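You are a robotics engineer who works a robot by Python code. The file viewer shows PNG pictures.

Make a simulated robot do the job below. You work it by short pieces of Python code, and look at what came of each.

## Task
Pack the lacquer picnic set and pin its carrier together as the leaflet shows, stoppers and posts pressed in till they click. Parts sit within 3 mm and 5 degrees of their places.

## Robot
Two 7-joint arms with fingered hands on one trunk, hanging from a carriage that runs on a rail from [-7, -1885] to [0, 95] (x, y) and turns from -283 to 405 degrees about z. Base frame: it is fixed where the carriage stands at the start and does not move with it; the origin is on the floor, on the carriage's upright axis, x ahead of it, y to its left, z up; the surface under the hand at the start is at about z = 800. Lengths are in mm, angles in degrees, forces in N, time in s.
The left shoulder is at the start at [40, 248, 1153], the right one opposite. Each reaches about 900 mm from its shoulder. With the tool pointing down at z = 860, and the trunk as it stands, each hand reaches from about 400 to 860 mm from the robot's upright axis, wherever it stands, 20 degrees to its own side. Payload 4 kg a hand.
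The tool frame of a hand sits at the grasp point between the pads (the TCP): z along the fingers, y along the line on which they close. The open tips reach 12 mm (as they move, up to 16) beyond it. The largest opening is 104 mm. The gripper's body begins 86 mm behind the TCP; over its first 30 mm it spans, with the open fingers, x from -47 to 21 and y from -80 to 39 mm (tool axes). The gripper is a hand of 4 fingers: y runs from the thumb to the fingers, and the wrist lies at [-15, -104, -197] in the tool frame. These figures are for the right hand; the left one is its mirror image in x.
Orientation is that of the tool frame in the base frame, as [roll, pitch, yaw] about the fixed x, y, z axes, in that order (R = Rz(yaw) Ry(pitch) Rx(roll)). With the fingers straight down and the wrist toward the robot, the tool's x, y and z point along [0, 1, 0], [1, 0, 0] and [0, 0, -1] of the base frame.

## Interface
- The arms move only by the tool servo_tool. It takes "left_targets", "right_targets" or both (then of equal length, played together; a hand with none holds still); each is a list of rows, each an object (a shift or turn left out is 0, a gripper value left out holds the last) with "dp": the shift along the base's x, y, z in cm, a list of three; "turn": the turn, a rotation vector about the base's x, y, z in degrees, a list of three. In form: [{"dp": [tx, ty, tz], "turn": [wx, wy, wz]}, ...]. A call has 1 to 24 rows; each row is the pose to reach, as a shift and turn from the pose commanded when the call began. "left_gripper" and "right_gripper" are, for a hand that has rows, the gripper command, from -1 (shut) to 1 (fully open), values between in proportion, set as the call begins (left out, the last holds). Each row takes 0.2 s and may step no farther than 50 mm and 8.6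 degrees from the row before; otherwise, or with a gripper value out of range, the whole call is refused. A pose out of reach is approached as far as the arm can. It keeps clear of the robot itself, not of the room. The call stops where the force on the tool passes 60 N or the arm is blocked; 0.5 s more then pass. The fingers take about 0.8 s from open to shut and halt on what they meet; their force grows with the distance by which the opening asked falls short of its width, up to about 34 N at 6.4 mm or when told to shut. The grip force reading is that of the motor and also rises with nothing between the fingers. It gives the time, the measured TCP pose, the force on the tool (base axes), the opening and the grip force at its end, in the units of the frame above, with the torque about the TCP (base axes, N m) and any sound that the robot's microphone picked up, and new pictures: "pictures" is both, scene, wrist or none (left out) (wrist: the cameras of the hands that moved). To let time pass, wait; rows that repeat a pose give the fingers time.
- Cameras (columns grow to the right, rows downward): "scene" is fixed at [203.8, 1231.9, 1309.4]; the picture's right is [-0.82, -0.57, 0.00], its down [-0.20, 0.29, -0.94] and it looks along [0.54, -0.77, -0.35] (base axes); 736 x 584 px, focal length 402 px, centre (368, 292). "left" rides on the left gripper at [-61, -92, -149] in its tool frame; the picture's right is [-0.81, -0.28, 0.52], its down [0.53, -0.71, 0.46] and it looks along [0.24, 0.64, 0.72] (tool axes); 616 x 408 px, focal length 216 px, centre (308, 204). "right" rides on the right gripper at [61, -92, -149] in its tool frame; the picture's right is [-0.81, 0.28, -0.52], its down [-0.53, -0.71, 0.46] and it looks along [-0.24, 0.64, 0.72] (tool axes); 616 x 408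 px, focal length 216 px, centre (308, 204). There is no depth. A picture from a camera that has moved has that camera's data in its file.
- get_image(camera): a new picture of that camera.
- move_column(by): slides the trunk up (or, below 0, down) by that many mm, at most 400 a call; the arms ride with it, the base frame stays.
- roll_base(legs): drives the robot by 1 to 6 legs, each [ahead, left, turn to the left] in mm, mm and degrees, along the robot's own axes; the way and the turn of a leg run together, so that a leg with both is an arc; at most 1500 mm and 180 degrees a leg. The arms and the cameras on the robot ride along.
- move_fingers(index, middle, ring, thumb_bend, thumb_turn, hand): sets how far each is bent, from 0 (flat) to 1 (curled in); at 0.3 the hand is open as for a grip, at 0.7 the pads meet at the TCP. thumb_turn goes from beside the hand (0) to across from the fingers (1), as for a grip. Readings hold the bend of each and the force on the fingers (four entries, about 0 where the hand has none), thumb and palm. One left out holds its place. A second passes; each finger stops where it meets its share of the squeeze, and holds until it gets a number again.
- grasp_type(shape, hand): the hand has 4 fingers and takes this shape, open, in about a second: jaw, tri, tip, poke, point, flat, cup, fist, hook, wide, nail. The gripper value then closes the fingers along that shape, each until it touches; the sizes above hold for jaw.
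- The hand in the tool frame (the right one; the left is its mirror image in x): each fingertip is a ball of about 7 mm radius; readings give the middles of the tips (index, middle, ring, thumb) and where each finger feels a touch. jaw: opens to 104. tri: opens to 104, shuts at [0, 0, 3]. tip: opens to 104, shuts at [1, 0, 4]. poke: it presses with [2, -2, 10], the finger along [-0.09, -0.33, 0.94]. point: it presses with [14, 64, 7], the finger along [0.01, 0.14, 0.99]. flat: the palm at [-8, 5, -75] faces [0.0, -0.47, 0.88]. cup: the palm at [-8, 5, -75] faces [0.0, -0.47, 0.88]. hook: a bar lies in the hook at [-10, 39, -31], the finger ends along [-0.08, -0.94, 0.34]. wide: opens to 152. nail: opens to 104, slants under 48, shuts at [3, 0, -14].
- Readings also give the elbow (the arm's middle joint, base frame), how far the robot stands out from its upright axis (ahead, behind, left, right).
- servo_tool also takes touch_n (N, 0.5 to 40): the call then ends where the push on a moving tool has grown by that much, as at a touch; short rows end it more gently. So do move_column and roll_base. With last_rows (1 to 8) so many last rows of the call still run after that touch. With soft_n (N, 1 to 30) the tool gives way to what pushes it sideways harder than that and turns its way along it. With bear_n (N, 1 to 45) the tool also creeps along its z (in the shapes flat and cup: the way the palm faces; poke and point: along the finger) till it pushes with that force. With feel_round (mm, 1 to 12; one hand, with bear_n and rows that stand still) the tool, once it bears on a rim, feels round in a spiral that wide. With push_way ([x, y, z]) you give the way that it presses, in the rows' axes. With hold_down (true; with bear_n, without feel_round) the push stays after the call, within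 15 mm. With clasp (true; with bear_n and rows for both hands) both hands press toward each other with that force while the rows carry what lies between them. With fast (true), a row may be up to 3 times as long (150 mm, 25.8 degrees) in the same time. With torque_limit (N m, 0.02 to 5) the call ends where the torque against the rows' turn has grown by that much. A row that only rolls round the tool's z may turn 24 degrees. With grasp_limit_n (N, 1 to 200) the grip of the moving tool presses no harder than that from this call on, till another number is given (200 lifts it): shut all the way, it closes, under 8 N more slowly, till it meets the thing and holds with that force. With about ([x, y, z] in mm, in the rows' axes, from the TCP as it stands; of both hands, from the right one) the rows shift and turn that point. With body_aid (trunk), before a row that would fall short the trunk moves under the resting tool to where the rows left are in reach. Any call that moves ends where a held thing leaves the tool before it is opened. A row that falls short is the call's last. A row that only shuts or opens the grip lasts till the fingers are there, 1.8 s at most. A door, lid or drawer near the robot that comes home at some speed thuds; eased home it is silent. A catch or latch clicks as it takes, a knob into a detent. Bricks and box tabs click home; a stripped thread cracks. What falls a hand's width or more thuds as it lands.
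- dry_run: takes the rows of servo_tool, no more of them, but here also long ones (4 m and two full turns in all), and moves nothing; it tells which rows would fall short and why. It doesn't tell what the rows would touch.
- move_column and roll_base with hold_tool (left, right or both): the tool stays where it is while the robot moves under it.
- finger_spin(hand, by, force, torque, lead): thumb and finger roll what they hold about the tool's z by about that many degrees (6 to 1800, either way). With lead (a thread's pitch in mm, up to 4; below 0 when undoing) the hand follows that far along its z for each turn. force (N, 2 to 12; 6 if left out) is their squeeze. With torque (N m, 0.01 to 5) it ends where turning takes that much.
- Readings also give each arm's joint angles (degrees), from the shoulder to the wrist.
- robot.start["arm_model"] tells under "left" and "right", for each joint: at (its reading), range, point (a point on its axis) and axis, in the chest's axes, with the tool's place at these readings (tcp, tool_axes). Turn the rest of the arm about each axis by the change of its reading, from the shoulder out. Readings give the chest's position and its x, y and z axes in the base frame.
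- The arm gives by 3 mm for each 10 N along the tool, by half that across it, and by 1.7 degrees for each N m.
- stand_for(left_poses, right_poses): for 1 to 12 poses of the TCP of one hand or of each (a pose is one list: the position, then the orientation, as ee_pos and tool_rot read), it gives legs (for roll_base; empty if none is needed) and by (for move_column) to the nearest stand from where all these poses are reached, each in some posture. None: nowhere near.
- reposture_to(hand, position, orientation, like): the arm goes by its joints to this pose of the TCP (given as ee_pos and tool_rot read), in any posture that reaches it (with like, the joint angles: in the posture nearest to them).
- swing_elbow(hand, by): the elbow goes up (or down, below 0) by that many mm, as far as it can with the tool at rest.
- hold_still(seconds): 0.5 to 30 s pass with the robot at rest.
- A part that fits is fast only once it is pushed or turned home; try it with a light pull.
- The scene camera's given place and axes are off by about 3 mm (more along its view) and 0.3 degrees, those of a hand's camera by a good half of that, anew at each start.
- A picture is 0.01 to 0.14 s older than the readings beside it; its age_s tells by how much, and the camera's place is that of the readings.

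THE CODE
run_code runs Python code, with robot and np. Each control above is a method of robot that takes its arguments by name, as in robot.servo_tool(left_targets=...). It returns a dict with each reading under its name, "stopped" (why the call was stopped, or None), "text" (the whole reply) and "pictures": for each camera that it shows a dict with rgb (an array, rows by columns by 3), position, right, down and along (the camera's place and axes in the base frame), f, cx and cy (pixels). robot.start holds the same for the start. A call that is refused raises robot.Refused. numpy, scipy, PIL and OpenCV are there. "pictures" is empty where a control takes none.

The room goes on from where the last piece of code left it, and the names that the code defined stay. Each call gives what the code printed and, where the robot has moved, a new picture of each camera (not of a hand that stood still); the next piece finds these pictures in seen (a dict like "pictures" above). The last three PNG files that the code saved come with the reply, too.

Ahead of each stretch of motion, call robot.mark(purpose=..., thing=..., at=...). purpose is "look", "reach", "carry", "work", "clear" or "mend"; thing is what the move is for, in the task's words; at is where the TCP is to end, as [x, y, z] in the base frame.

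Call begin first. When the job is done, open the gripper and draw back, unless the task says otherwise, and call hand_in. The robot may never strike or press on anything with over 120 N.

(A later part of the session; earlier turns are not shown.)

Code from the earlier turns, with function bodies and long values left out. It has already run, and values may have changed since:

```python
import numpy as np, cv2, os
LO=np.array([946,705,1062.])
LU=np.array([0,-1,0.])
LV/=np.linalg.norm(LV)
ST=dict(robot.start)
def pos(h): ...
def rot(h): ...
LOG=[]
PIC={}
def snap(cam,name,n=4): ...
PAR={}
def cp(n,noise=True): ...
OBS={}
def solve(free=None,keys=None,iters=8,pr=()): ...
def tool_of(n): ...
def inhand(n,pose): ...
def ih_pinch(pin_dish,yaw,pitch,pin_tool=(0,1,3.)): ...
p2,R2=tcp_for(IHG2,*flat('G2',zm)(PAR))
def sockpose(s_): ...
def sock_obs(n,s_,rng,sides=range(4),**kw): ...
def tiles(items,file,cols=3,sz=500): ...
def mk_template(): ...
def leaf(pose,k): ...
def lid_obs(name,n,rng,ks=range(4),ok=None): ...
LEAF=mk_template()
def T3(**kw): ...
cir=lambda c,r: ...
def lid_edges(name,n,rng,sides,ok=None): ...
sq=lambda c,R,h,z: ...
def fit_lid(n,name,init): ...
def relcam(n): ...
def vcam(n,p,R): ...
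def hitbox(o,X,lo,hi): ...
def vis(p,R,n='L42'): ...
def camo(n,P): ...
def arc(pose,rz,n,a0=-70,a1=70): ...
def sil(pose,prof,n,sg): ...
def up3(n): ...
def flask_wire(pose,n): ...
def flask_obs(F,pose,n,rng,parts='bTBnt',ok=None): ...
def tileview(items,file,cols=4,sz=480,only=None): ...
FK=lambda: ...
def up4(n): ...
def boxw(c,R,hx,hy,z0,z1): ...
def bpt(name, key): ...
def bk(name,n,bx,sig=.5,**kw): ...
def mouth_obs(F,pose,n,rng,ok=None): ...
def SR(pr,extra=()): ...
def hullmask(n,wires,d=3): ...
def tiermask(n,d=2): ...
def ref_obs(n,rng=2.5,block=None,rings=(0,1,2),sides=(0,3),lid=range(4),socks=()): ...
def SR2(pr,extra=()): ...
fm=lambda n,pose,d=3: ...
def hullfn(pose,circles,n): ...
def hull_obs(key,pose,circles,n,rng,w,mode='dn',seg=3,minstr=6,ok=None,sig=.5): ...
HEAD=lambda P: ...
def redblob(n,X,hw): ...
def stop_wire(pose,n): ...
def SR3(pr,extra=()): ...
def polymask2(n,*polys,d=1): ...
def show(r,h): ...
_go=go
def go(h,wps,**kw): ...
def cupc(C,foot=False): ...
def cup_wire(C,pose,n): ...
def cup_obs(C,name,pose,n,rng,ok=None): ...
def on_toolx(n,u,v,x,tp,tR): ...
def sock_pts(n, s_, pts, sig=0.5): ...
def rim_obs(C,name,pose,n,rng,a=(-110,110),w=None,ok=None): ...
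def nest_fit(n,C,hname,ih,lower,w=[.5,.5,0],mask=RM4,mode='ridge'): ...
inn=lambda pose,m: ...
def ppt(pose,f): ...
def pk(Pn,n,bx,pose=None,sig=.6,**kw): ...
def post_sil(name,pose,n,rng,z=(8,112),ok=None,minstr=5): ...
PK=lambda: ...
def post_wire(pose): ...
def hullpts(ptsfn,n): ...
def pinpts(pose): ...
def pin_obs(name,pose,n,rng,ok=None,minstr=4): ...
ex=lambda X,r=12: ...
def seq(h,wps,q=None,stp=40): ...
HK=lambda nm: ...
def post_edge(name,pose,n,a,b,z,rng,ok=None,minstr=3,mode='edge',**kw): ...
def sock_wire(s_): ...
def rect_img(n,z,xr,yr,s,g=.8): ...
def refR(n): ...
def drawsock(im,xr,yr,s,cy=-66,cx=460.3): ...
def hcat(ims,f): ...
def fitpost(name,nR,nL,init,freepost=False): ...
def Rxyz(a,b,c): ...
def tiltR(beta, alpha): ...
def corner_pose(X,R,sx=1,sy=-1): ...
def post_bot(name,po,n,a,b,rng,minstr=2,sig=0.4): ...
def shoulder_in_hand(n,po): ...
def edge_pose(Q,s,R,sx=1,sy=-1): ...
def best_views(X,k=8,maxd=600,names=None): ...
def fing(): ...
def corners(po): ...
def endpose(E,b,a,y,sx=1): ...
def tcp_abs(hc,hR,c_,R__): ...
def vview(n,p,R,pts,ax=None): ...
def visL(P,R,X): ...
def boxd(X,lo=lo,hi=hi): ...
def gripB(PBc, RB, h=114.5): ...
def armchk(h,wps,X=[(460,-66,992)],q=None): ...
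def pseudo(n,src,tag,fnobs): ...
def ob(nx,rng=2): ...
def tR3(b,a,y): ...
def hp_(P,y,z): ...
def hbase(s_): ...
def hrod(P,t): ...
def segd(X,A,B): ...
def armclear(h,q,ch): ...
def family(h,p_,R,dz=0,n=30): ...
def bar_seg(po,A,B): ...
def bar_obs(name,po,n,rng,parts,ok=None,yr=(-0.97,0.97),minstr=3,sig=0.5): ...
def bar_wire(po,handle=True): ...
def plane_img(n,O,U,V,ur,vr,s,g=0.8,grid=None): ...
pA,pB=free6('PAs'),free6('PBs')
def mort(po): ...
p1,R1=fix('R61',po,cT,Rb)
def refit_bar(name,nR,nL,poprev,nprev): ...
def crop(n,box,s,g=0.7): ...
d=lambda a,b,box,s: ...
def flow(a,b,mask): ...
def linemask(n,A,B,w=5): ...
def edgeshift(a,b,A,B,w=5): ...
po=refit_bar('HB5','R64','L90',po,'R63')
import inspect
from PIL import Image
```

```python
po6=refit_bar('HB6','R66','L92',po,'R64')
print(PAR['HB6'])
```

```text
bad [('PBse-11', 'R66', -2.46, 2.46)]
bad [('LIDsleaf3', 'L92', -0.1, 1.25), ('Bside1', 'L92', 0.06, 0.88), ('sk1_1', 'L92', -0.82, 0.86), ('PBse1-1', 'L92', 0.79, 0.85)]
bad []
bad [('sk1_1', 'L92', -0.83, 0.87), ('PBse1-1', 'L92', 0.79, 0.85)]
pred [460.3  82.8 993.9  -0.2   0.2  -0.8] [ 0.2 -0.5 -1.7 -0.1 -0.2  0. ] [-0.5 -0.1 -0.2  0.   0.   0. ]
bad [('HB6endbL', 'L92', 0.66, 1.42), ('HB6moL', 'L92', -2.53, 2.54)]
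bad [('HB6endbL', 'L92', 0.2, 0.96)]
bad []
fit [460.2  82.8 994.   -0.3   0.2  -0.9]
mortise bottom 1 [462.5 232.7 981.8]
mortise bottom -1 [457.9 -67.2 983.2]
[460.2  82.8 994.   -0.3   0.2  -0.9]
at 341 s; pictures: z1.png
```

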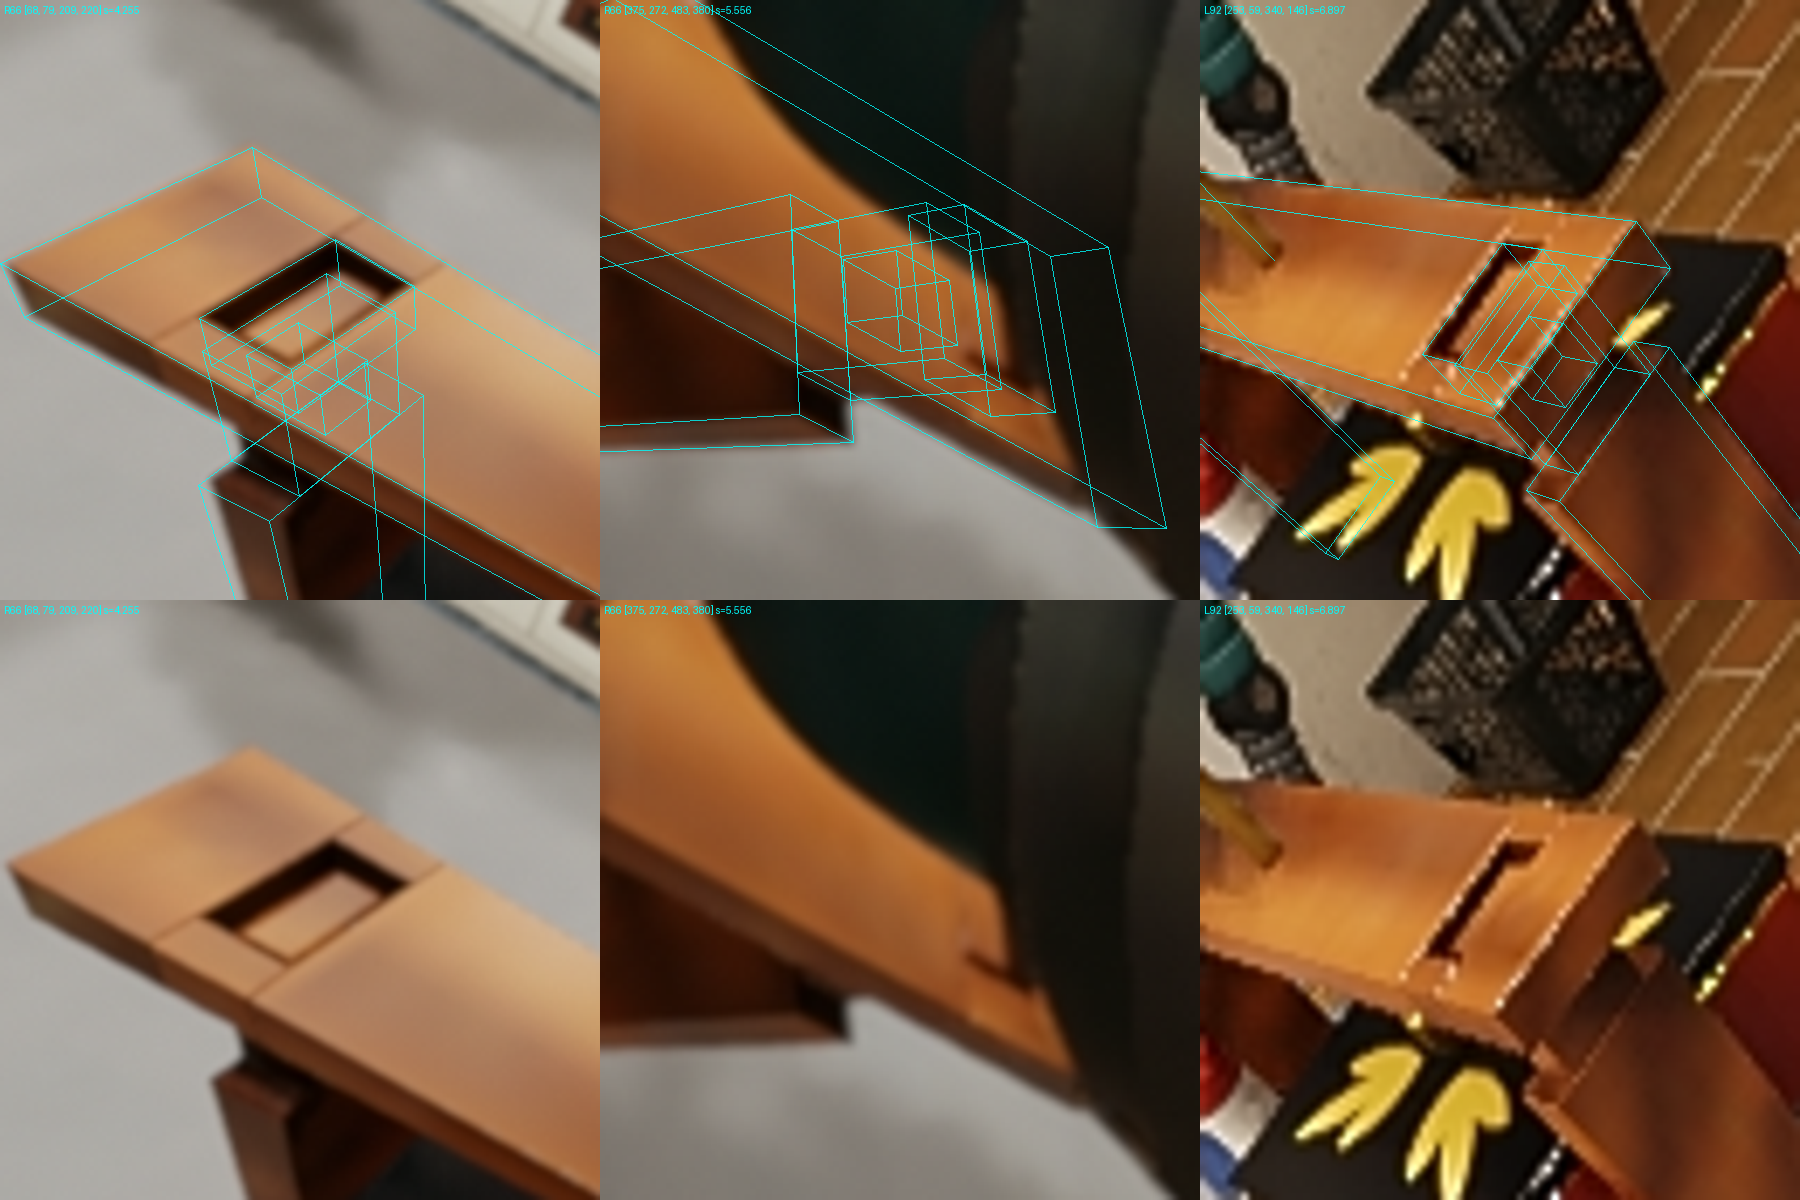

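```python
from scipy.spatial.transform import Rotation as Rot_
hc,hR=inhand('R66',po6)
print(hc,hR)
c0,R0b=po6(PAR)
p1,R1b=tcp_abs(hc,hR,np.array([460.25,83.5,992.]),np.eye(3))
p2,R2b=tcp_abs(hc,hR,np.array([460.25,83.5,975.]),np.eye(3))
print(p1,p2, tool_of('R66'))
print(pos('right'))
```

```text
[-6.2 -2.5 -7.6] Rotation.from_matrix(array([[-0. ,  1. ,  0.1],
                            [ 1. ,  0. ,  0. ],
                            [ 0. ,  0.1, -1. ]]))
Traceback (most recent call last):
  File "code246", line 5, in <module>
    p1,R1b=tcp_abs(hc,hR,np.array([460.25,83.5,992.]),np.eye(3))
           ~~~~~~~^^^^^^^^^^^^^^^^^^^^^^^^^^^^^^^^^^^^^^^^^^^^^^
  File "code185", line 5, in tcp_abs
    tR=R__*hR.inv(); return np.array(c_)-tR.apply(hc),tR
       ~~~^~~~~~~~~
TypeError: unsupported operand type(s) for *: 'float' and 'scipy.spatial.transform._rotation.Rotation'
at 341 s; pictures: none, as the robot has not moved
```

```python
I3=Rot_.identity()
print(type(po6(PAR)[1]))
p1,R1b=tcp_abs(hc,hR,np.array([460.25,83.5,992.]),I3)
p2,R2b=tcp_abs(hc,hR,np.array([460.25,83.5,975.]),I3)
print(p1,p2,(R1b*rot('right').inv()).as_rotvec(degrees=True))
t=tool_of('R66'); print(t[0],(t[1]*rot('right').inv()).as_rotvec(degrees=True))
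print(pos('right'))
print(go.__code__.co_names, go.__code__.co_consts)
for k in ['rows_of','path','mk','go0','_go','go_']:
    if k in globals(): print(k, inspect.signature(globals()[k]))
print(LOG[-3:])
```

```text
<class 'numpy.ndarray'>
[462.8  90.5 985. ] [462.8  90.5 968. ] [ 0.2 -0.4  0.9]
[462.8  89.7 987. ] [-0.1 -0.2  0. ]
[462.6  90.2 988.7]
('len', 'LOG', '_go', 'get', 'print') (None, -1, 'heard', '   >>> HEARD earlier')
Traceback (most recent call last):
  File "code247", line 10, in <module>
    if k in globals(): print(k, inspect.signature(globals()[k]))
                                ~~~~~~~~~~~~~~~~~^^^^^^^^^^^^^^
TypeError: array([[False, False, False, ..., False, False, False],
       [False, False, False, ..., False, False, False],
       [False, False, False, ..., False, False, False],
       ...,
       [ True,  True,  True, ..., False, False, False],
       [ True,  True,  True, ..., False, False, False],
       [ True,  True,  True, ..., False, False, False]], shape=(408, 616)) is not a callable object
at 341 s; pictures: none, as the robot has not moved
```

```python
t=tool_of('R66')
dR=R1b*t[1].inv()
Rn=dR*rot('right')
pa=pos('right')+(p1-t[0]); pb=pos('right')+(p2-t[0])
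print(pa,pb,dR.as_rotvec(degrees=True))
robot.mark(purpose="carry",thing="top bar",at=[float(x) for x in pb])
r=go('right',[(pa,Rn),(pb,Rn)],step=3,astep=0.6,touch_n=8)
print(ST['stopped'],pos('right'),ST['right_force'],ST['right_wrist_torque'])
po7=refit_bar('HB7','R67','L93',po6,'R66')
```

```text
[462.6  91.  986.7] [462.6  91.  969.7] [ 0.3 -0.2  0.9]
right pos [463.4  92.5 970.3] rot [ 5.2 -2.   1.9] F [-0.6, 0.3, -2.4] T [0.0, -0.02, 0.04] w 35.5 ff [10.5, 5.6, 2.6, 0.0, 18.7, 0.0] stop None t 342.9
   > right_touch: [[5.0, 19.8, 4.2], [-10.8, 20.1, 4.5], [-27.7, 19.5, 0.0], [-1.4, -23.6, 1.8]]
None [463.4  92.5 970.3] [-0.6, 0.3, -2.4] [0.0, -0.02, 0.04]
bad [('PAse-11', 'R67', 0.9, 0.91), ('PBse-11', 'R67', -1.08, 1.09), ('Bside2', 'R67', -0.68, 0.93)]
bad [('LIDsleaf3', 'L93', 0.02, 1.27), ('Bside1', 'L93', 0.08, 1.02), ('sk1_1', 'L93', -0.89, 0.91)]
bad [('PAse-11', 'R67', 0.8, 0.81), ('PBse-11', 'R67', -1.16, 1.17), ('Bside2', 'R67', -0.62, 0.83)]
bad [('sk1_1', 'L93', -0.88, 0.91)]
pred [461.   85.4 977.    0.1  -0.1  -0.1] [ 0.1 -0.1 -0.2 -0.  -0.2 -0.1] [-0.3 -0.3 -0.2  0.   0.   0. ]
bad [('HB7endbL', 'L93', 0.25, 1.26), ('HB7farb', 'L93', -0.51, 0.85)]
bad [('HB7farb', 'L93', -0.44, 0.84)]
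bad []
fit [460.1  83.8 976.2   0.   -0.5  -0.4]
mortise bottom 1 [461.2 233.8 964.8]
mortise bottom -1 [459.1 -66.2 964.6]
at 343 s; pictures: scene, right, z1.png
```

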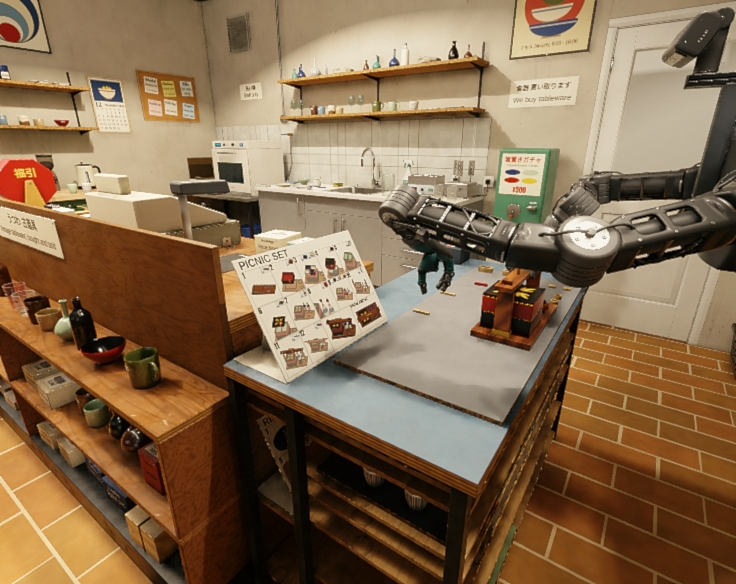

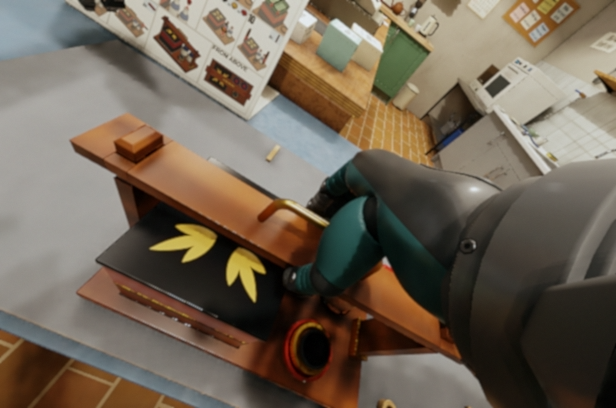

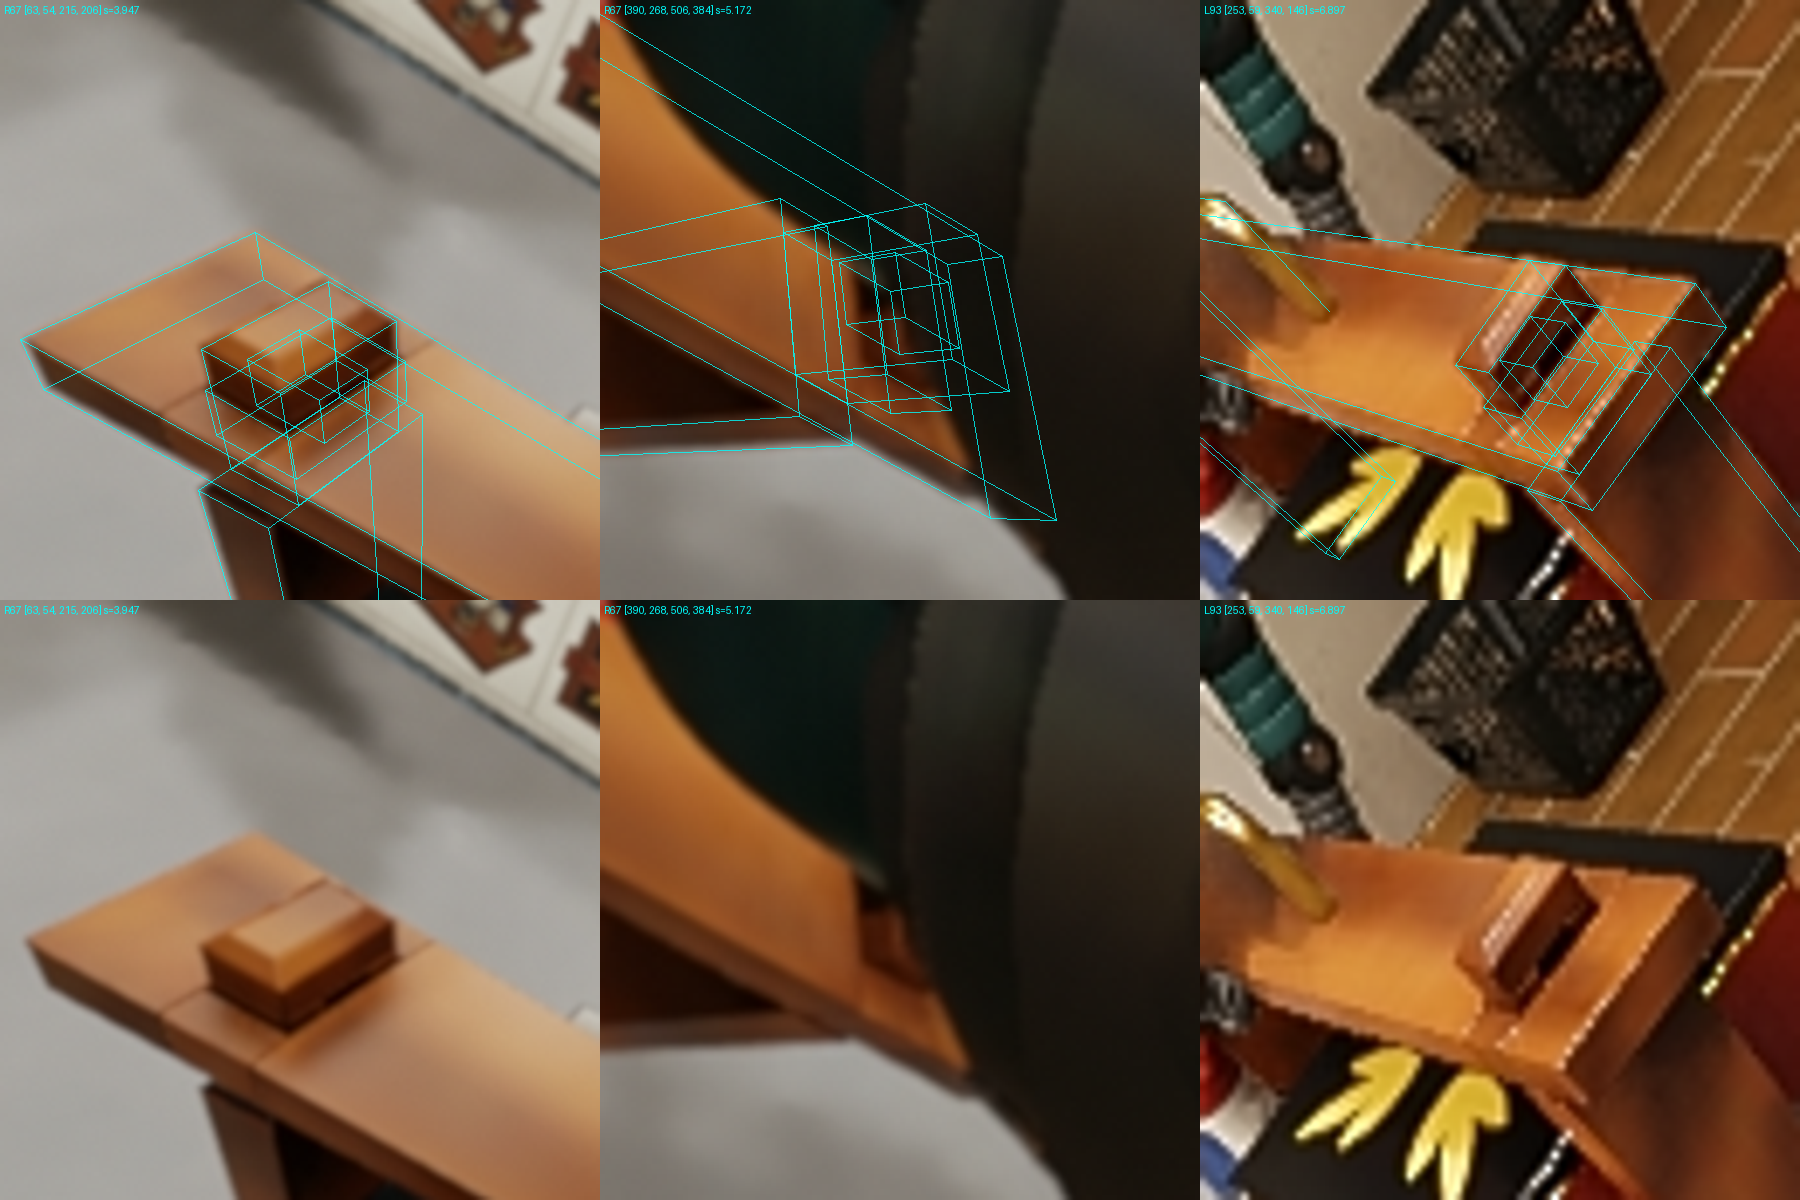

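```python
print(len(LOG), type(LOG[-1]))
for i,l in enumerate(LOG):
    if isinstance(l,dict) and l.get('heard'):
        print(i,l.get('clock'),l.get('heard'),l.get('stopped'))
```

```text
157 <class 'dict'>
90 199.1 snap None
99 216.0 snap None
133 284.4 snap stopped in row 8 (right hand): the force on the tool changed by as much as was asked; the commanded pose now lies on the row's line, as far along as the tool got
141 306.8 snap stopped in row 9 (right hand): the force on the tool changed by as much as was asked; the commanded pose now lies on the row's line, as far along as the tool got
142 307.8 pop stopped in row 2 (right hand): the force on the tool changed by as much as was asked; the commanded pose now lies on the row's line, as far along as the tool got
144 310.8 snap stopped in row 8 (right hand): the force on the tool changed by as much as was asked; the commanded pose now lies on the row's line, as far along as the tool got
155 338.7 pop, pop None
at 343 s; pictures: none, as the robot has not moved
```

```python
for i in list(range(131,137))+list(range(139,157)):
    l=LOG[i]
    print(i,l.get('clock'),l.get('heard'),l.get('right_ee_pos'),l.get('right_tool_rot'),'F',l.get('right_force'),l.get('right_mean force'),'T',l.get('right_wrist_torque'),l.get('right_gripper_width'),(l.get('stopped') or '')[:30])
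print(LOG[155]['text'][:600])
```

```text
131 278.3 None [480.8, -88.3, 962.7] [169.9, -8.4, 172.1] F [-0.3, 0.2, 0.2] None T [0.0, -0.01, 0.04] 4.7 stopped in row 6 (right hand):
132 282.1 None [483.1, -66.0, 962.2] [-179.3, -5.9, -177.0] F [0.7, -0.1, -1.0] None T [0.0, 0.0, 0.03] 10.7 
133 284.4 snap [458.2, -62.1, 950.4] [-176.6, 4.9, -176.6] F [1.6, 0.2, -0.4] None T [0.02, -0.02, 0.0] 10.7 stopped in row 8 (right hand):
134 285.4 None [458.3, -62.1, 950.4] [-176.6, 4.9, -176.6] F [0.3, 0.6, -1.0] None T [0.04, -0.01, -0.01] 10.8 stopped in row 2 (right hand):
135 290.1 None [678.8, -432.9, 986.1] [180.0, 9.9, 161.7] F [-0.1, -0.8, 0.3] None T [0.01, 0.04, -0.01] 37.0 
136 291.6 None [674.5, -434.5, 918.0] [-180.0, 9.9, 161.3] F [-0.5, -0.1, 0.2] None T [0.0, -0.03, 0.03] 37.0 
139 302.1 None [451.5, 247.2, 970.8] [-174.7, 16.3, -170.6] F [-0.2, 1.1, -0.4] None T [0.03, 0.05, -0.01] 11.3 
140 304.1 None [441.8, 242.4, 961.7] [-178.8, 19.0, -172.7] F [0.1, -1.1, -0.8] None T [-0.04, -0.02, -0.01] 11.2 
141 306.8 snap [459.8, 225.0, 949.3] [171.9, 10.3, -174.2] F [-0.4, -1.2, 1.5] None T [0.01, -0.01, -0.05] 11.2 stopped in row 9 (right hand):
142 307.8 pop [460.6, 224.5, 950.7] [171.9, 10.3, -174.2] F [-0.3, -0.5, 0.9] None T [-0.03, -0.01, -0.01] 11.2 stopped in row 2 (right hand):
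143 308.6 None [459.4, 224.9, 957.7] [172.0, 10.3, -174.2] F [-0.4, -0.1, 0.6] None T [-0.01, 0.0, 0.01] 11.3 
144 310.8 snap [460.7, 224.5, 949.2] [172.0, 10.3, -174.2] F [0.7, -1.0, 0.2] None T [0.0, -0.01, 0.0] 11.2 stopped in row 8 (right hand):
145 317.8 None [719.0, 37.0, 904.0] [-180.0, -3.0, 93.6] F [0.4, 0.2, 0.6] None T [0.05, -0.03, 0.0] 34.3 
146 320.9 None [715.9, 37.7, 895.0] [-180.0, -2.9, 93.6] F [0.1, 0.3, 0.1] None T [-0.04, -0.02, 0.0] 57.2 
147 322.5 None [713.2, 34.9, 846.1] [-180.0, -3.1, 93.6] F [0.1, -0.1, -0.7] None T [-0.02, -0.01, 0.02] 57.3 
148 323.8 None [718.0, 39.3, 830.8] [-179.9, -3.0, 93.6] F [0.4, -0.2, 0.2] None T [-0.02, 0.02, 0.0] 57.3 
149 326.1 None [716.6, 41.4, 881.4] [-180.0, -3.0, 93.7] F [1.1, -0.2, -0.4] None T [0.01, -0.01, 0.01] 37.9 stopped in row 4 (right hand):
150 328.8 None [719.5, 44.2, 827.8] [178.2, -4.5, 91.2] F [0.0, -0.5, 0.0] None T [0.02, 0.0, -0.01] 59.6 
151 330.3 None [719.5, 44.3, 826.5] [178.2, -4.5, 91.2] F [-0.5, 0.4, -0.3] [0.03, 0.14, -0.15] T [-0.04, -0.05, 0.01] 38.3 
152 332.0 None [718.4, 43.5, 852.1] [178.1, -4.7, 91.1] F [-0.6, 0.8, -1.9] [-0.04, 0.08, -1.56] T [0.02, -0.04, 0.01] 35.8 
153 335.6 None [471.8, 88.1, 1014.0] [178.8, -4.0, 91.6] F [0.3, 0.1, -1.8] None T [0.02, 0.02, -0.01] 35.5 
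154 337.1 None [462.5, 90.8, 1001.5] [178.6, -3.5, 91.6] F [0.2, 0.7, -1.8] None T [-0.02, 0.0, -0.01] 35.5 
155 338.7 pop, pop [462.5, 90.3, 988.6] [178.2, -4.7, 91.1] F [-1.1, -0.1, -2.2] None T [-0.02, -0.01, 0.02] 35.5 
156 342.9 None [463.4, 92.5, 970.3] [177.9, -5.2, 92.0] F [-0.6, 0.3, -2.4] None T [0.0, -0.02, 0.04] 35.5 
clock: 338.7
left_ee_pos: [589.9, 400.6, 988.4]
left_tool_rot: [180.0, -4.9, -24.0]
left_force: [0.5, -0.5, 1.3]
left_wrist_torque: [-0.02, -0.01, -0.01]
left_gripper_width: 36.4
left_grip_force: 0.0
left_shape: tri
left_bend: [0.56, 0.56, 0.95, 0.56, 1.0]
left_finger forces: [0.0, 0.1, 0.0, 0.0, 0.0, 0.1]
left_fingertips: [[-8.9, 25.0, 4.4], [8.6, 24.9, 4.3], [24.3, -7.2, -55.1], [0.4, -26.3, 3.1]]
left_joint angles: [66.4, 41.2, -39.7, 49.0, 91.2, -112.5, -108.1]
left_elbow: [286.6, 446.2, 1129.7]
right_ee_pos: [462.5, 90.3, 988.6]
right_tool_rot: [178.2, -4.7, 91.1]
right_force: [-1.1, -0.1
at 343 s; pictures: none, as the robot has not moved
```

```python
p=pos('right'); Rn=Rot_.from_rotvec([0,0.3,0.3],degrees=True)*rot('right')
pa=p+np.array([0,-0.4,-2.]); pb=p+np.array([0,-0.4,-14.])
robot.mark(purpose="work",thing="top bar",at=[float(x) for x in p+[0,-0.4,-9]])
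r=go('right',[(pa,Rn),(pb,Rn)],step=1.5,astep=0.5,touch_n=9)
print(ST['stopped'],pos('right'),ST['right_force'],ST['right_wrist_torque'],r.get('heard'))
po8=refit_bar('HB8','R68','L94',po7,'R67')
```

```text
right pos [463.   91.2 963.6] rot [ 4.9 -1.5  2.3] F [-1.2, 0.3, 1.0] T [0.01, 0.1, -0.02] w 35.8 ff [10.8, 6.5, 2.7, 0.0, 20.4, 0.1] stop stopped in row 9 (right hand): the force on the tool changed by as much as was asked; the commanded pose now lies on the row's line, as far along as the tool got t 345.2
   > right_touch: [[5.3, 19.5, 3.1], [-11.1, 19.8, 2.6], [-28.3, 18.8, -0.5], [-0.4, -23.6, 2.5]]
   >>> HEARD snap, snap
stopped in row 9 (right hand): the force on the tool changed by as much as was asked; the commanded pose now lies on the row's line, as far along as the tool got [463.   91.2 963.6] [-1.2, 0.3, 1.0] [0.01, 0.1, -0.02] snap, snap
bad [('PAse-11', 'R68', 1.26, 1.26), ('PBse-11', 'R68', -1.03, 1.03)]
bad [('LIDsleaf3', 'L94', 0.47, 1.26), ('Bside1', 'L94', 0.15, 1.11), ('sk1_1', 'L94', -0.84, 0.86)]
bad [('PBse-11', 'R68', -1.06, 1.06)]
bad [('sk1_1', 'L94', -0.86, 0.87)]
pred [459.2  81.2 969.   -0.3  -0.1   0.1] [-0.4 -1.4 -0.8 -0.1 -0.2 -0. ] [-0.3 -0.3 -0.4  0.  -0.   0. ]
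bad [('HB8moL', 'R68', -1.53, 1.61), ('HB8mfL', 'R68', 1.2, 1.2), ('HB8near', 'L94', 0.85, 1.48), ('HB8farb', 'L94', 2.88, 2.88)]
bad [('HB8moL', 'R68', 0.1, 1.48), ('HB8mfL', 'R68', 1.42, 1.42)]
bad [('HB8moL', 'R68', 1.06, 1.08), ('HB8mfL', 'R68', 1.29, 1.29)]
fit [459.4  83.2 970.7  -0.8  -0.   -0. ]
mortise bottom 1 [459.4 233.1 957.1]
mortise bottom -1 [459.4 -66.9 961.3]
at 345 s; pictures: scene, right, z1.png
```

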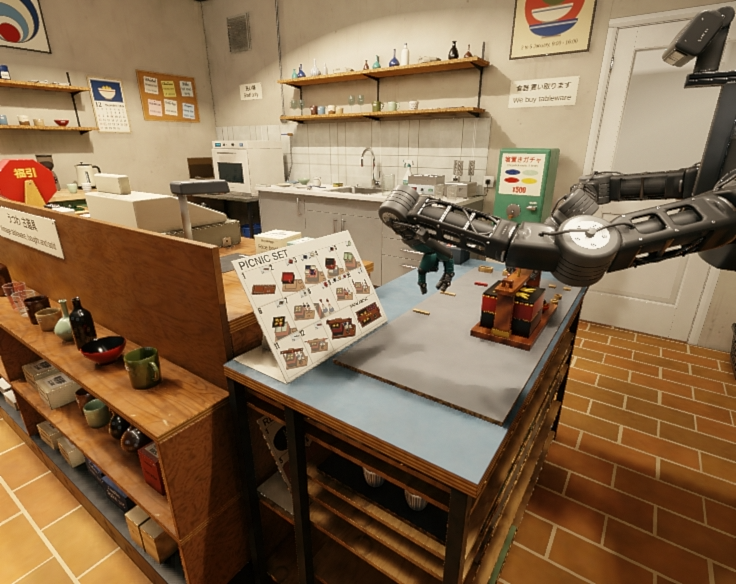

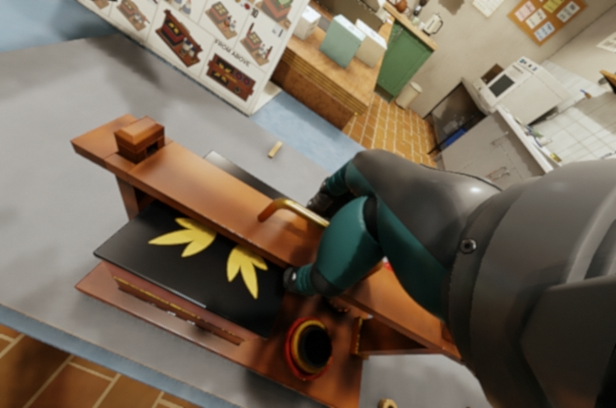

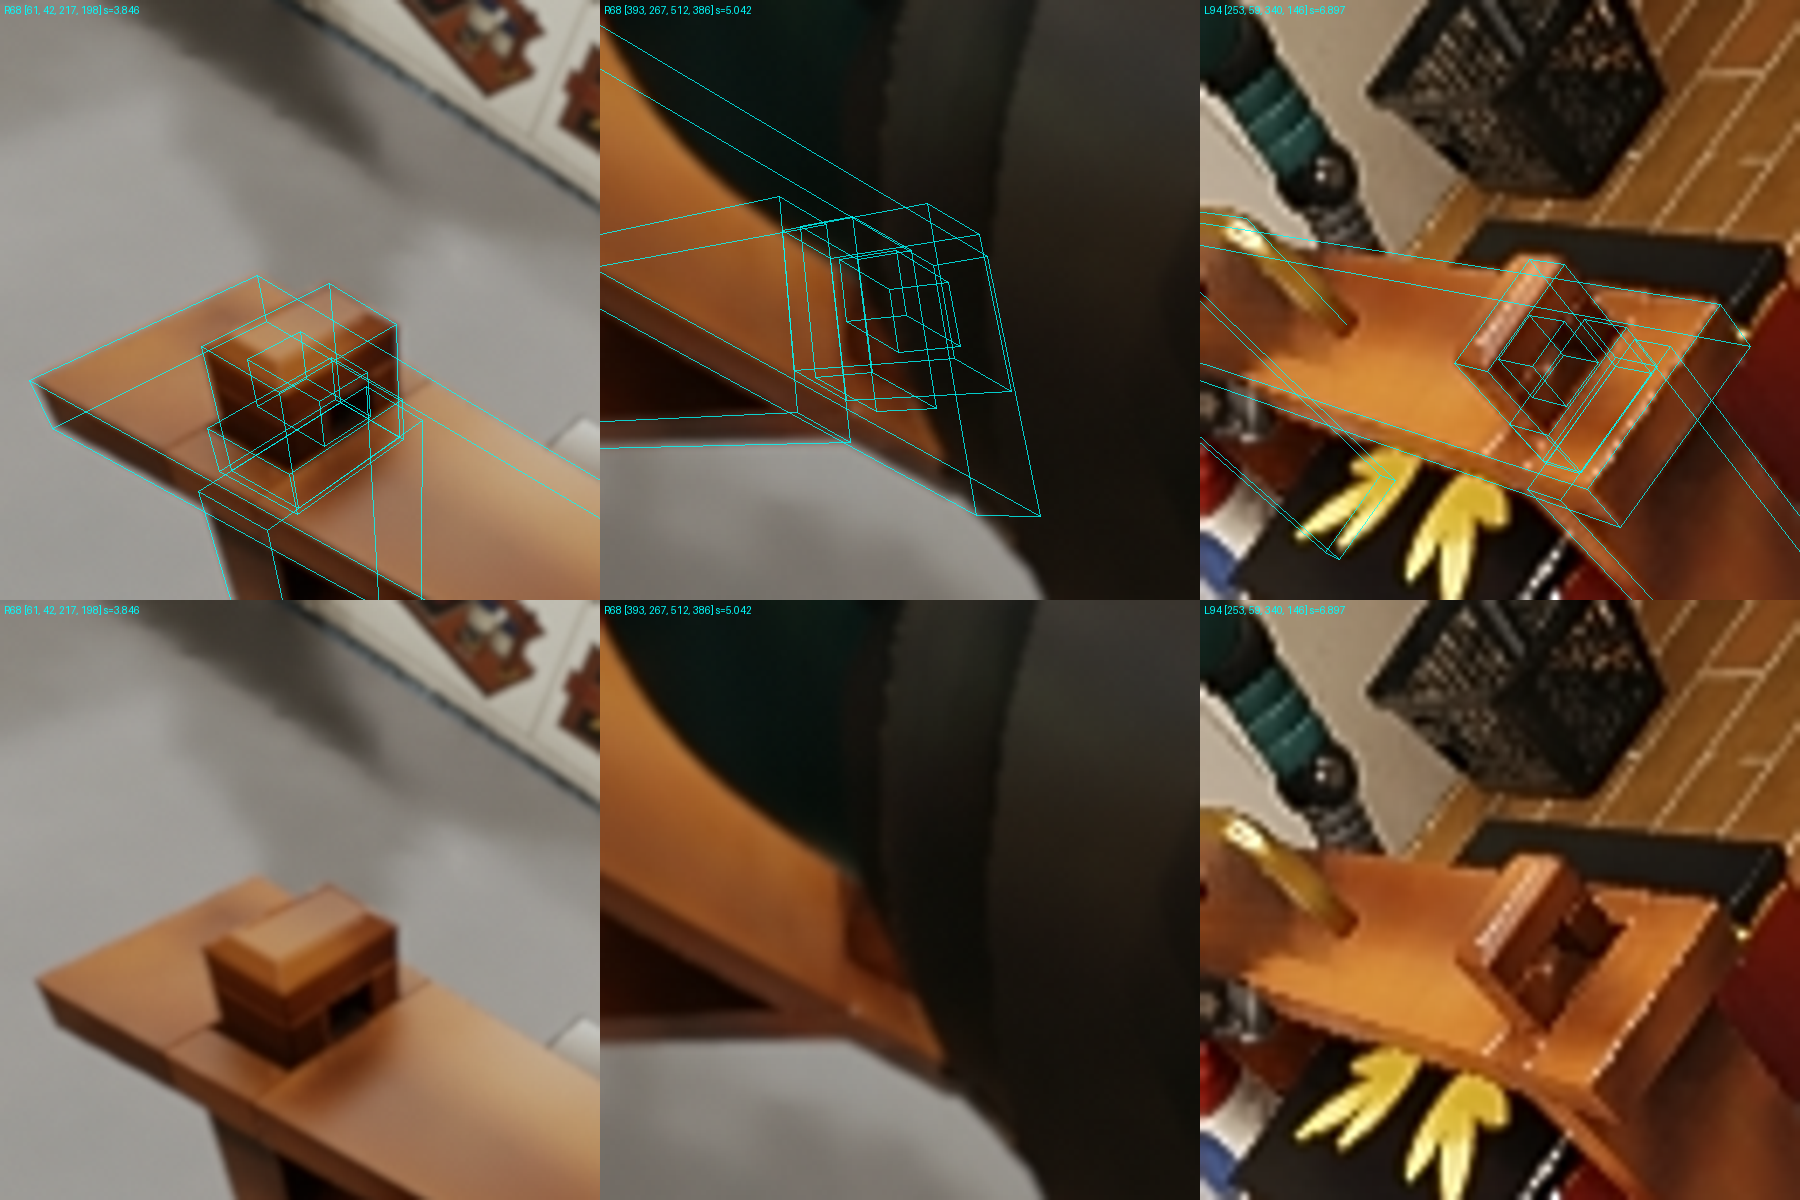

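```python
print(type(LEAF), getattr(LEAF,'shape',None), (list(LEAF.keys()) if isinstance(LEAF,dict) else ''))
print(LO,LU,LV)
print(list(PIC.keys())[-12:], len(PIC))
print([k for k in PAR if k.startswith('N')], [np.round(PAR[k],1) for k in PAR if k.startswith('N')])
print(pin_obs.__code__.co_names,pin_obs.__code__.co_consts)
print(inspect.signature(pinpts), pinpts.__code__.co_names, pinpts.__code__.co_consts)
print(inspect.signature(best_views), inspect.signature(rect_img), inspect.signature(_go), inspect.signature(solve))
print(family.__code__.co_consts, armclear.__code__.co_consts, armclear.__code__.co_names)
```

```text
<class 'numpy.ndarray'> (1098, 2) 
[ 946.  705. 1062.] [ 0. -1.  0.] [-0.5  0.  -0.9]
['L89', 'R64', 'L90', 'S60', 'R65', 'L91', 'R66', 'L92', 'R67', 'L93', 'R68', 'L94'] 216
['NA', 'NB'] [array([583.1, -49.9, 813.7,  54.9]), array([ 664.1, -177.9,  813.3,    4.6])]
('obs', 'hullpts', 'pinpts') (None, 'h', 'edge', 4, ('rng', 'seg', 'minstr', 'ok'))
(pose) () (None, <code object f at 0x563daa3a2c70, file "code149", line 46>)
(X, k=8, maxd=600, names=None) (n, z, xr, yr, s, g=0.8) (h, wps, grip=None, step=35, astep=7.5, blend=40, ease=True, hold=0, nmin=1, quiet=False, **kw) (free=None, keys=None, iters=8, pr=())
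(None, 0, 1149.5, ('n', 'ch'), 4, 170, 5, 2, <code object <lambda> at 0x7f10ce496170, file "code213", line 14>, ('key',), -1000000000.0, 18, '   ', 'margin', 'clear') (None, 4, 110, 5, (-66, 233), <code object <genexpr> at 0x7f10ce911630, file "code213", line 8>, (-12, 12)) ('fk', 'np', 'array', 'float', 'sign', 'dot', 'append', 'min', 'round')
at 345 s; pictures: none, as the robot has not moved
```

```python
print(best_views([583.1,-49.9,818],k=10))
print(best_views([664.1,-177.9,818],k=10))
Xl=LO+LU*330+LV*260
print(Xl, best_views(Xl,k=8))
print(best_views(LO+LU*220+LV*270,k=8))
```

```text
[(160, 'R25'), (180, 'R24'), (190, 'R15'), (206, 'L13'), (206, 'L14'), (208, 'R14'), (212, 'L23'), (212, 'L24'), (226, 'L12'), (232, 'L17')]
[(197, 'R6'), (240, 'L17'), (264, 'R15'), (265, 'R20'), (266, 'L16'), (281, 'R14'), (284, 'R19'), (296, 'L28'), (298, 'L26'), (299, 'L27')]
[814.3 375.  837.8] [(224, 'R57'), (238, 'R53'), (241, 'L2'), (242, 'L3'), (266, 'L4'), (301, 'L1'), (308, 'L83'), (309, 'L84')]
[(271, 'L2'), (272, 'L3'), (295, 'L4'), (331, 'L1'), (354, 'L25'), (375, 'L10'), (385, 'L8'), (386, 'L15')]
at 345 s; pictures: none, as the robot has not moved
```

```python
im=plane_img('L2',LO,LU,LV,(0,440),(0,310),3.5)
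print(type(im))
im.save('z1.png') if hasattr(im,'save') else Image.fromarray(im).save('z1.png')
tileview([('R25',(583.1,-49.9,818),40,[]),('R24',(583.1,-49.9,818),40,[]),('R15',(583.1,-49.9,818),40,[]),('R6',(664.1,-177.9,818),40,[])],'z2.png',cols=4,sz=450,only='xx')
```

```text
<class 'PIL.Image.Image'>
at 345 s; pictures: z1.png, z2.png
```

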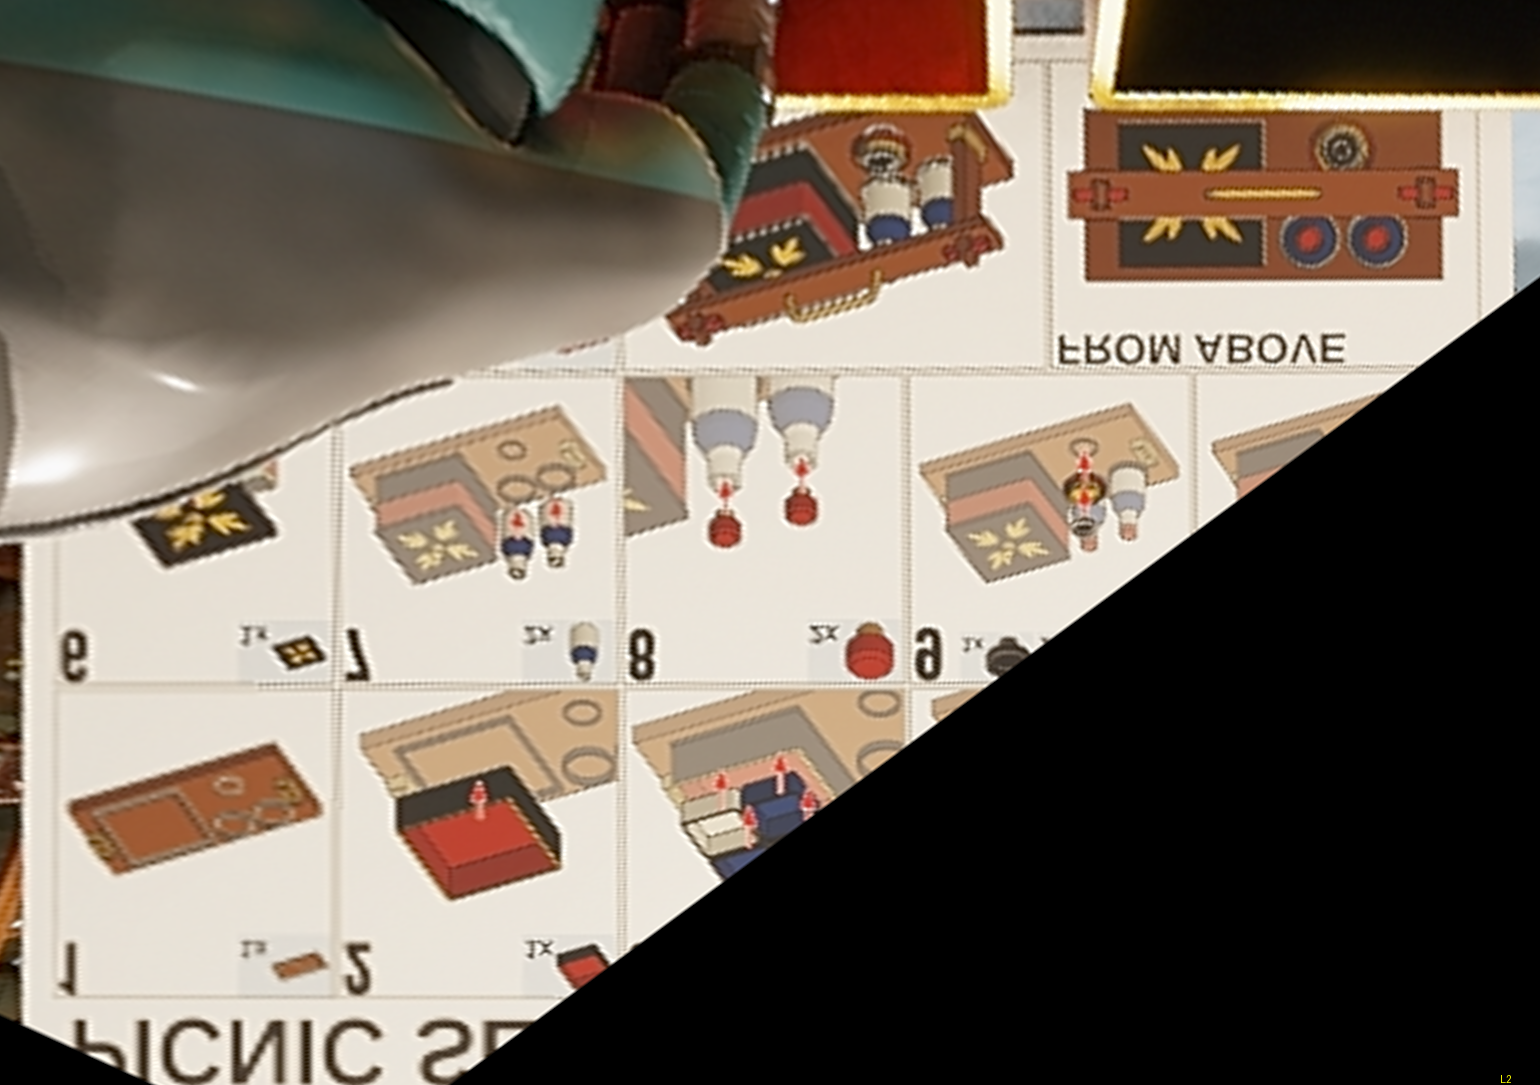

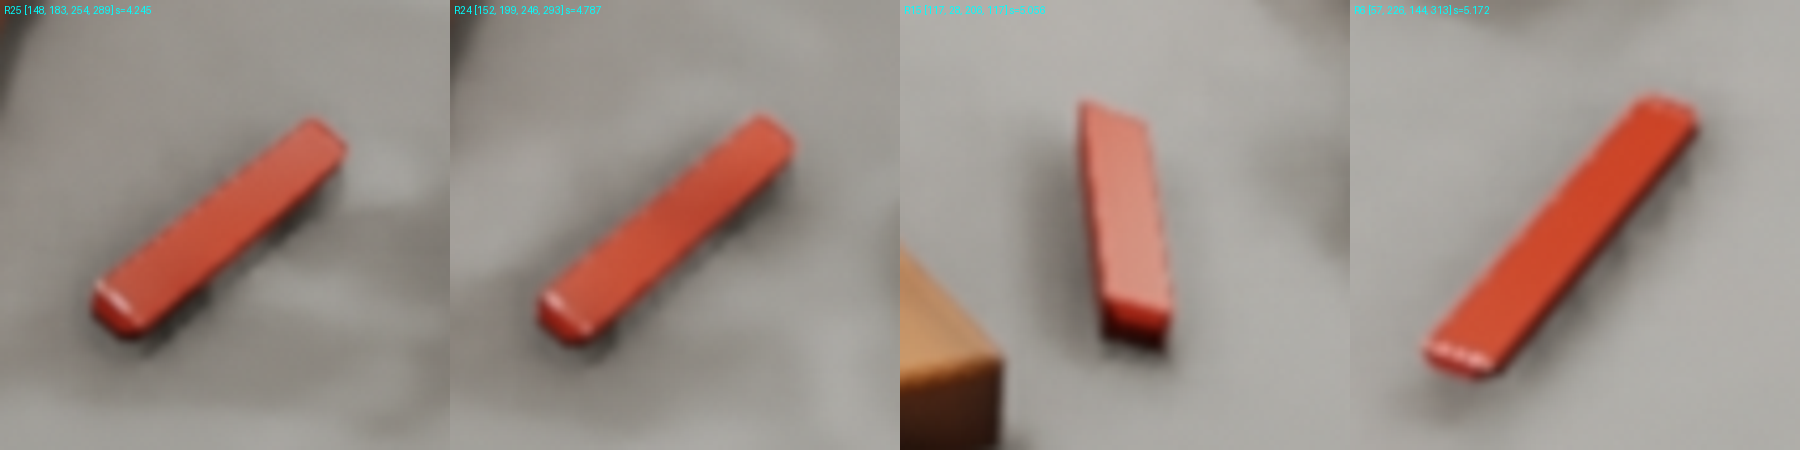

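```python
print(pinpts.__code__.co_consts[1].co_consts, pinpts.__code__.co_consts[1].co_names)
print({k:PAR[k] for k in PAR if k.startswith('pin') or k.startswith('np') or k.lower().startswith('pn')})
print([k for k in PAR if len(k)<=5 and not k.startswith('n_')])
def pin_wire(c,R,L=24,w=4.5,h=9,ch=2):
    # c = centre of the pin, R: x along pin
    c=np.array(c,float); out=[]
    f=lambda x,y,z: c+R.apply([x,y,z])
    for x,ww,hh in [(-L,w-ch*0.6,h/2-ch*0.6),(-L+ch,w,h/2),(L-ch,w,h/2),(L,w-ch*0.6,h/2-ch*0.6)]:
        out.append([f(x,-ww,-hh),f(x,ww,-hh),f(x,ww,hh),f(x,-ww,hh),f(x,-ww,-hh)])
    for y in(-w,w):
        for z in(-h/2,h/2):
            out.append([f(-L+ch,y,z),f(L-ch,y,z)])
    return [np.array(o) for o in out]
print(type(post_wire(pA)[0]), np.shape(post_wire(pA)[0]))
```

```text
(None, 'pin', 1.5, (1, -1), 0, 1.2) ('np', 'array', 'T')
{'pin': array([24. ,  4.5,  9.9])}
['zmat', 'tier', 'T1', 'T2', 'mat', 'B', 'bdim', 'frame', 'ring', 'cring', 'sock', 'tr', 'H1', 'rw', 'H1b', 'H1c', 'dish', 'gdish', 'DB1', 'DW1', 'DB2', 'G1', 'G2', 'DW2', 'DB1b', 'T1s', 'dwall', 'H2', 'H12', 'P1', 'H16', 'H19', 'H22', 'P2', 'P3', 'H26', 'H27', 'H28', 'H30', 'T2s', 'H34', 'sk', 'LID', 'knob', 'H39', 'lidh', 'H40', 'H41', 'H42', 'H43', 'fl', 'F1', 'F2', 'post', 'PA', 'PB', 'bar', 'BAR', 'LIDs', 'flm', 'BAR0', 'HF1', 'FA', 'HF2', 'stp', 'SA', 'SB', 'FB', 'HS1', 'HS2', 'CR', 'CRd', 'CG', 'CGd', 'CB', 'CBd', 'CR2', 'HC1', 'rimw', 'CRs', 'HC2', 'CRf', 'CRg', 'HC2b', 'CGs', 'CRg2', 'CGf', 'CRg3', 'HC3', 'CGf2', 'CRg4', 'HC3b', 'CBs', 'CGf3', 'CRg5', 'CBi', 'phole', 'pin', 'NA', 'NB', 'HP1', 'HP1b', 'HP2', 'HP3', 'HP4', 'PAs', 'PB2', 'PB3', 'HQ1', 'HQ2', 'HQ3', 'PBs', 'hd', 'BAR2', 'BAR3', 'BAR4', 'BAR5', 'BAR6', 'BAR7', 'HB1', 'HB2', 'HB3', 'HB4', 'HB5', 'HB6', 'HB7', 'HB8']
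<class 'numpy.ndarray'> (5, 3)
at 345 s; pictures: none, as the robot has not moved
```

```python
RA=Rot_.from_euler('z',54.9,degrees=True); RBp=Rot_.from_euler('z',4.6,degrees=True)
wA=pin_wire([583.1,-49.9,813.5+4.75],RA,h=9.5); wB=pin_wire([664.1,-177.9,813.3+4.75],RBp,h=9.5)
print(sorted(set((OBS[k]['n'] if isinstance(OBS[k],dict) and 'n' in OBS[k] else str(k)) for k in OBS if 'NA' in str(k) or 'NB' in str(k)))[:30] if isinstance(OBS,dict) else type(OBS))
for X in ([583.1,-49.9,818],[664.1,-177.9,818]):
    L=[]
    for d_,n in best_views(X,k=40,maxd=420):
        C=cp(n) 
        pc=C['position'] if isinstance(C,dict) else C[0]
        v=np.array(pc)-X; L.append((n,d_,int(np.degrees(np.arcsin(v[2]/np.linalg.norm(v)))),int(np.degrees(np.arctan2(v[1],v[0])))))
    print(L)
```

```text
["('NAh', 'L37')", "('NAh', 'L38')", "('NAh', 'L44')", "('NAh', 'R1')", "('NAh', 'R14')", "('NAh', 'R24')", "('NAh', 'R32')", "('NAh', 'R33')", "('NAh', 'R34')", "('NAh', 'R36')", "('NAh', 'R37')", "('NAh', 'R38')", "('NAh', 'R39')", "('NAh', 'R40')", "('NAh', 'R41')", "('NAh', 'R42')", "('NAh', 'R43')", "('NAh', 'R44')", "('NBh', 'L37')", "('NBh', 'L38')", "('NBh', 'R1')", "('NBh', 'R14')", "('NBh', 'R19')", "('NBh', 'R6')"]
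[('R25', 160, 68, -99), ('R24', 180, 70, -100), ('R15', 190, 39, -133), ('L13', 206, 32, 147), ('L14', 206, 32, 147), ('R14', 208, 42, -132), ('L23', 212, 38, 145), ('L24', 212, 38, 145), ('L12', 226, 39, 147), ('L17', 232, 35, 159), ('L6', 233, 36, 150), ('L22', 243, 42, 145), ('L5', 253, 40, 150), ('L16', 257, 41, 159), ('R22', 274, 37, 177), ('L28', 276, 41, 150), ('R17', 278, 33, 177), ('R27', 278, 38, 178), ('L27', 279, 42, 150), ('L26', 283, 45, 150), ('R16', 285, 35, 177), ('R10', 292, 31, -152), ('R21', 292, 40, 178), ('R26', 293, 40, 178), ('L38', 314, 29, 96), ('R9', 314, 35, -152), ('R42', 315, 59, -142), ('R8', 316, 52, 150), ('R0', 319, 77, -138), ('R1', 319, 77, -137), ('R23', 323, 41, -172), ('R43', 323, 52, -152), ('R44', 323, 52, -152), ('R28', 328, 41, -172), ('R39', 328, 52, -136), ('R40', 328, 52, -136), ('R33', 329, 54, -150), ('R34', 329, 54, -150), ('R41', 329, 52, -136), ('R37', 331, 54, -151)]
[('R6', 197, 73, -114), ('L17', 240, 24, 145), ('R15', 264, 36, -175), ('R20', 265, 29, -150), ('L16', 266, 29, 145), ('R14', 281, 40, -174), ('R19', 284, 33, -150), ('L28', 296, 29, 140), ('L26', 298, 32, 139), ('L27', 299, 30, 139), ('R23', 307, 33, 165), ('R28', 311, 33, 165), ('R10', 346, 27, -179), ('R18', 347, 30, 162), ('R30', 369, 44, -118), ('R31', 369, 44, -118), ('R9', 369, 31, -179), ('R46', 370, 35, -107), ('R47', 372, 35, -107), ('R1', 402, 68, 154), ('R8', 402, 37, 138), ('R0', 403, 68, 154), ('L0', 405, 38, 130), ('R29', 414, 50, -118), ('R12', 415, 25, -167), ('R45', 417, 42, -107), ('L38', 418, 21, 105), ('R5', 420, 33, 130)]
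at 345 s; pictures: none, as the robot has not moved
```

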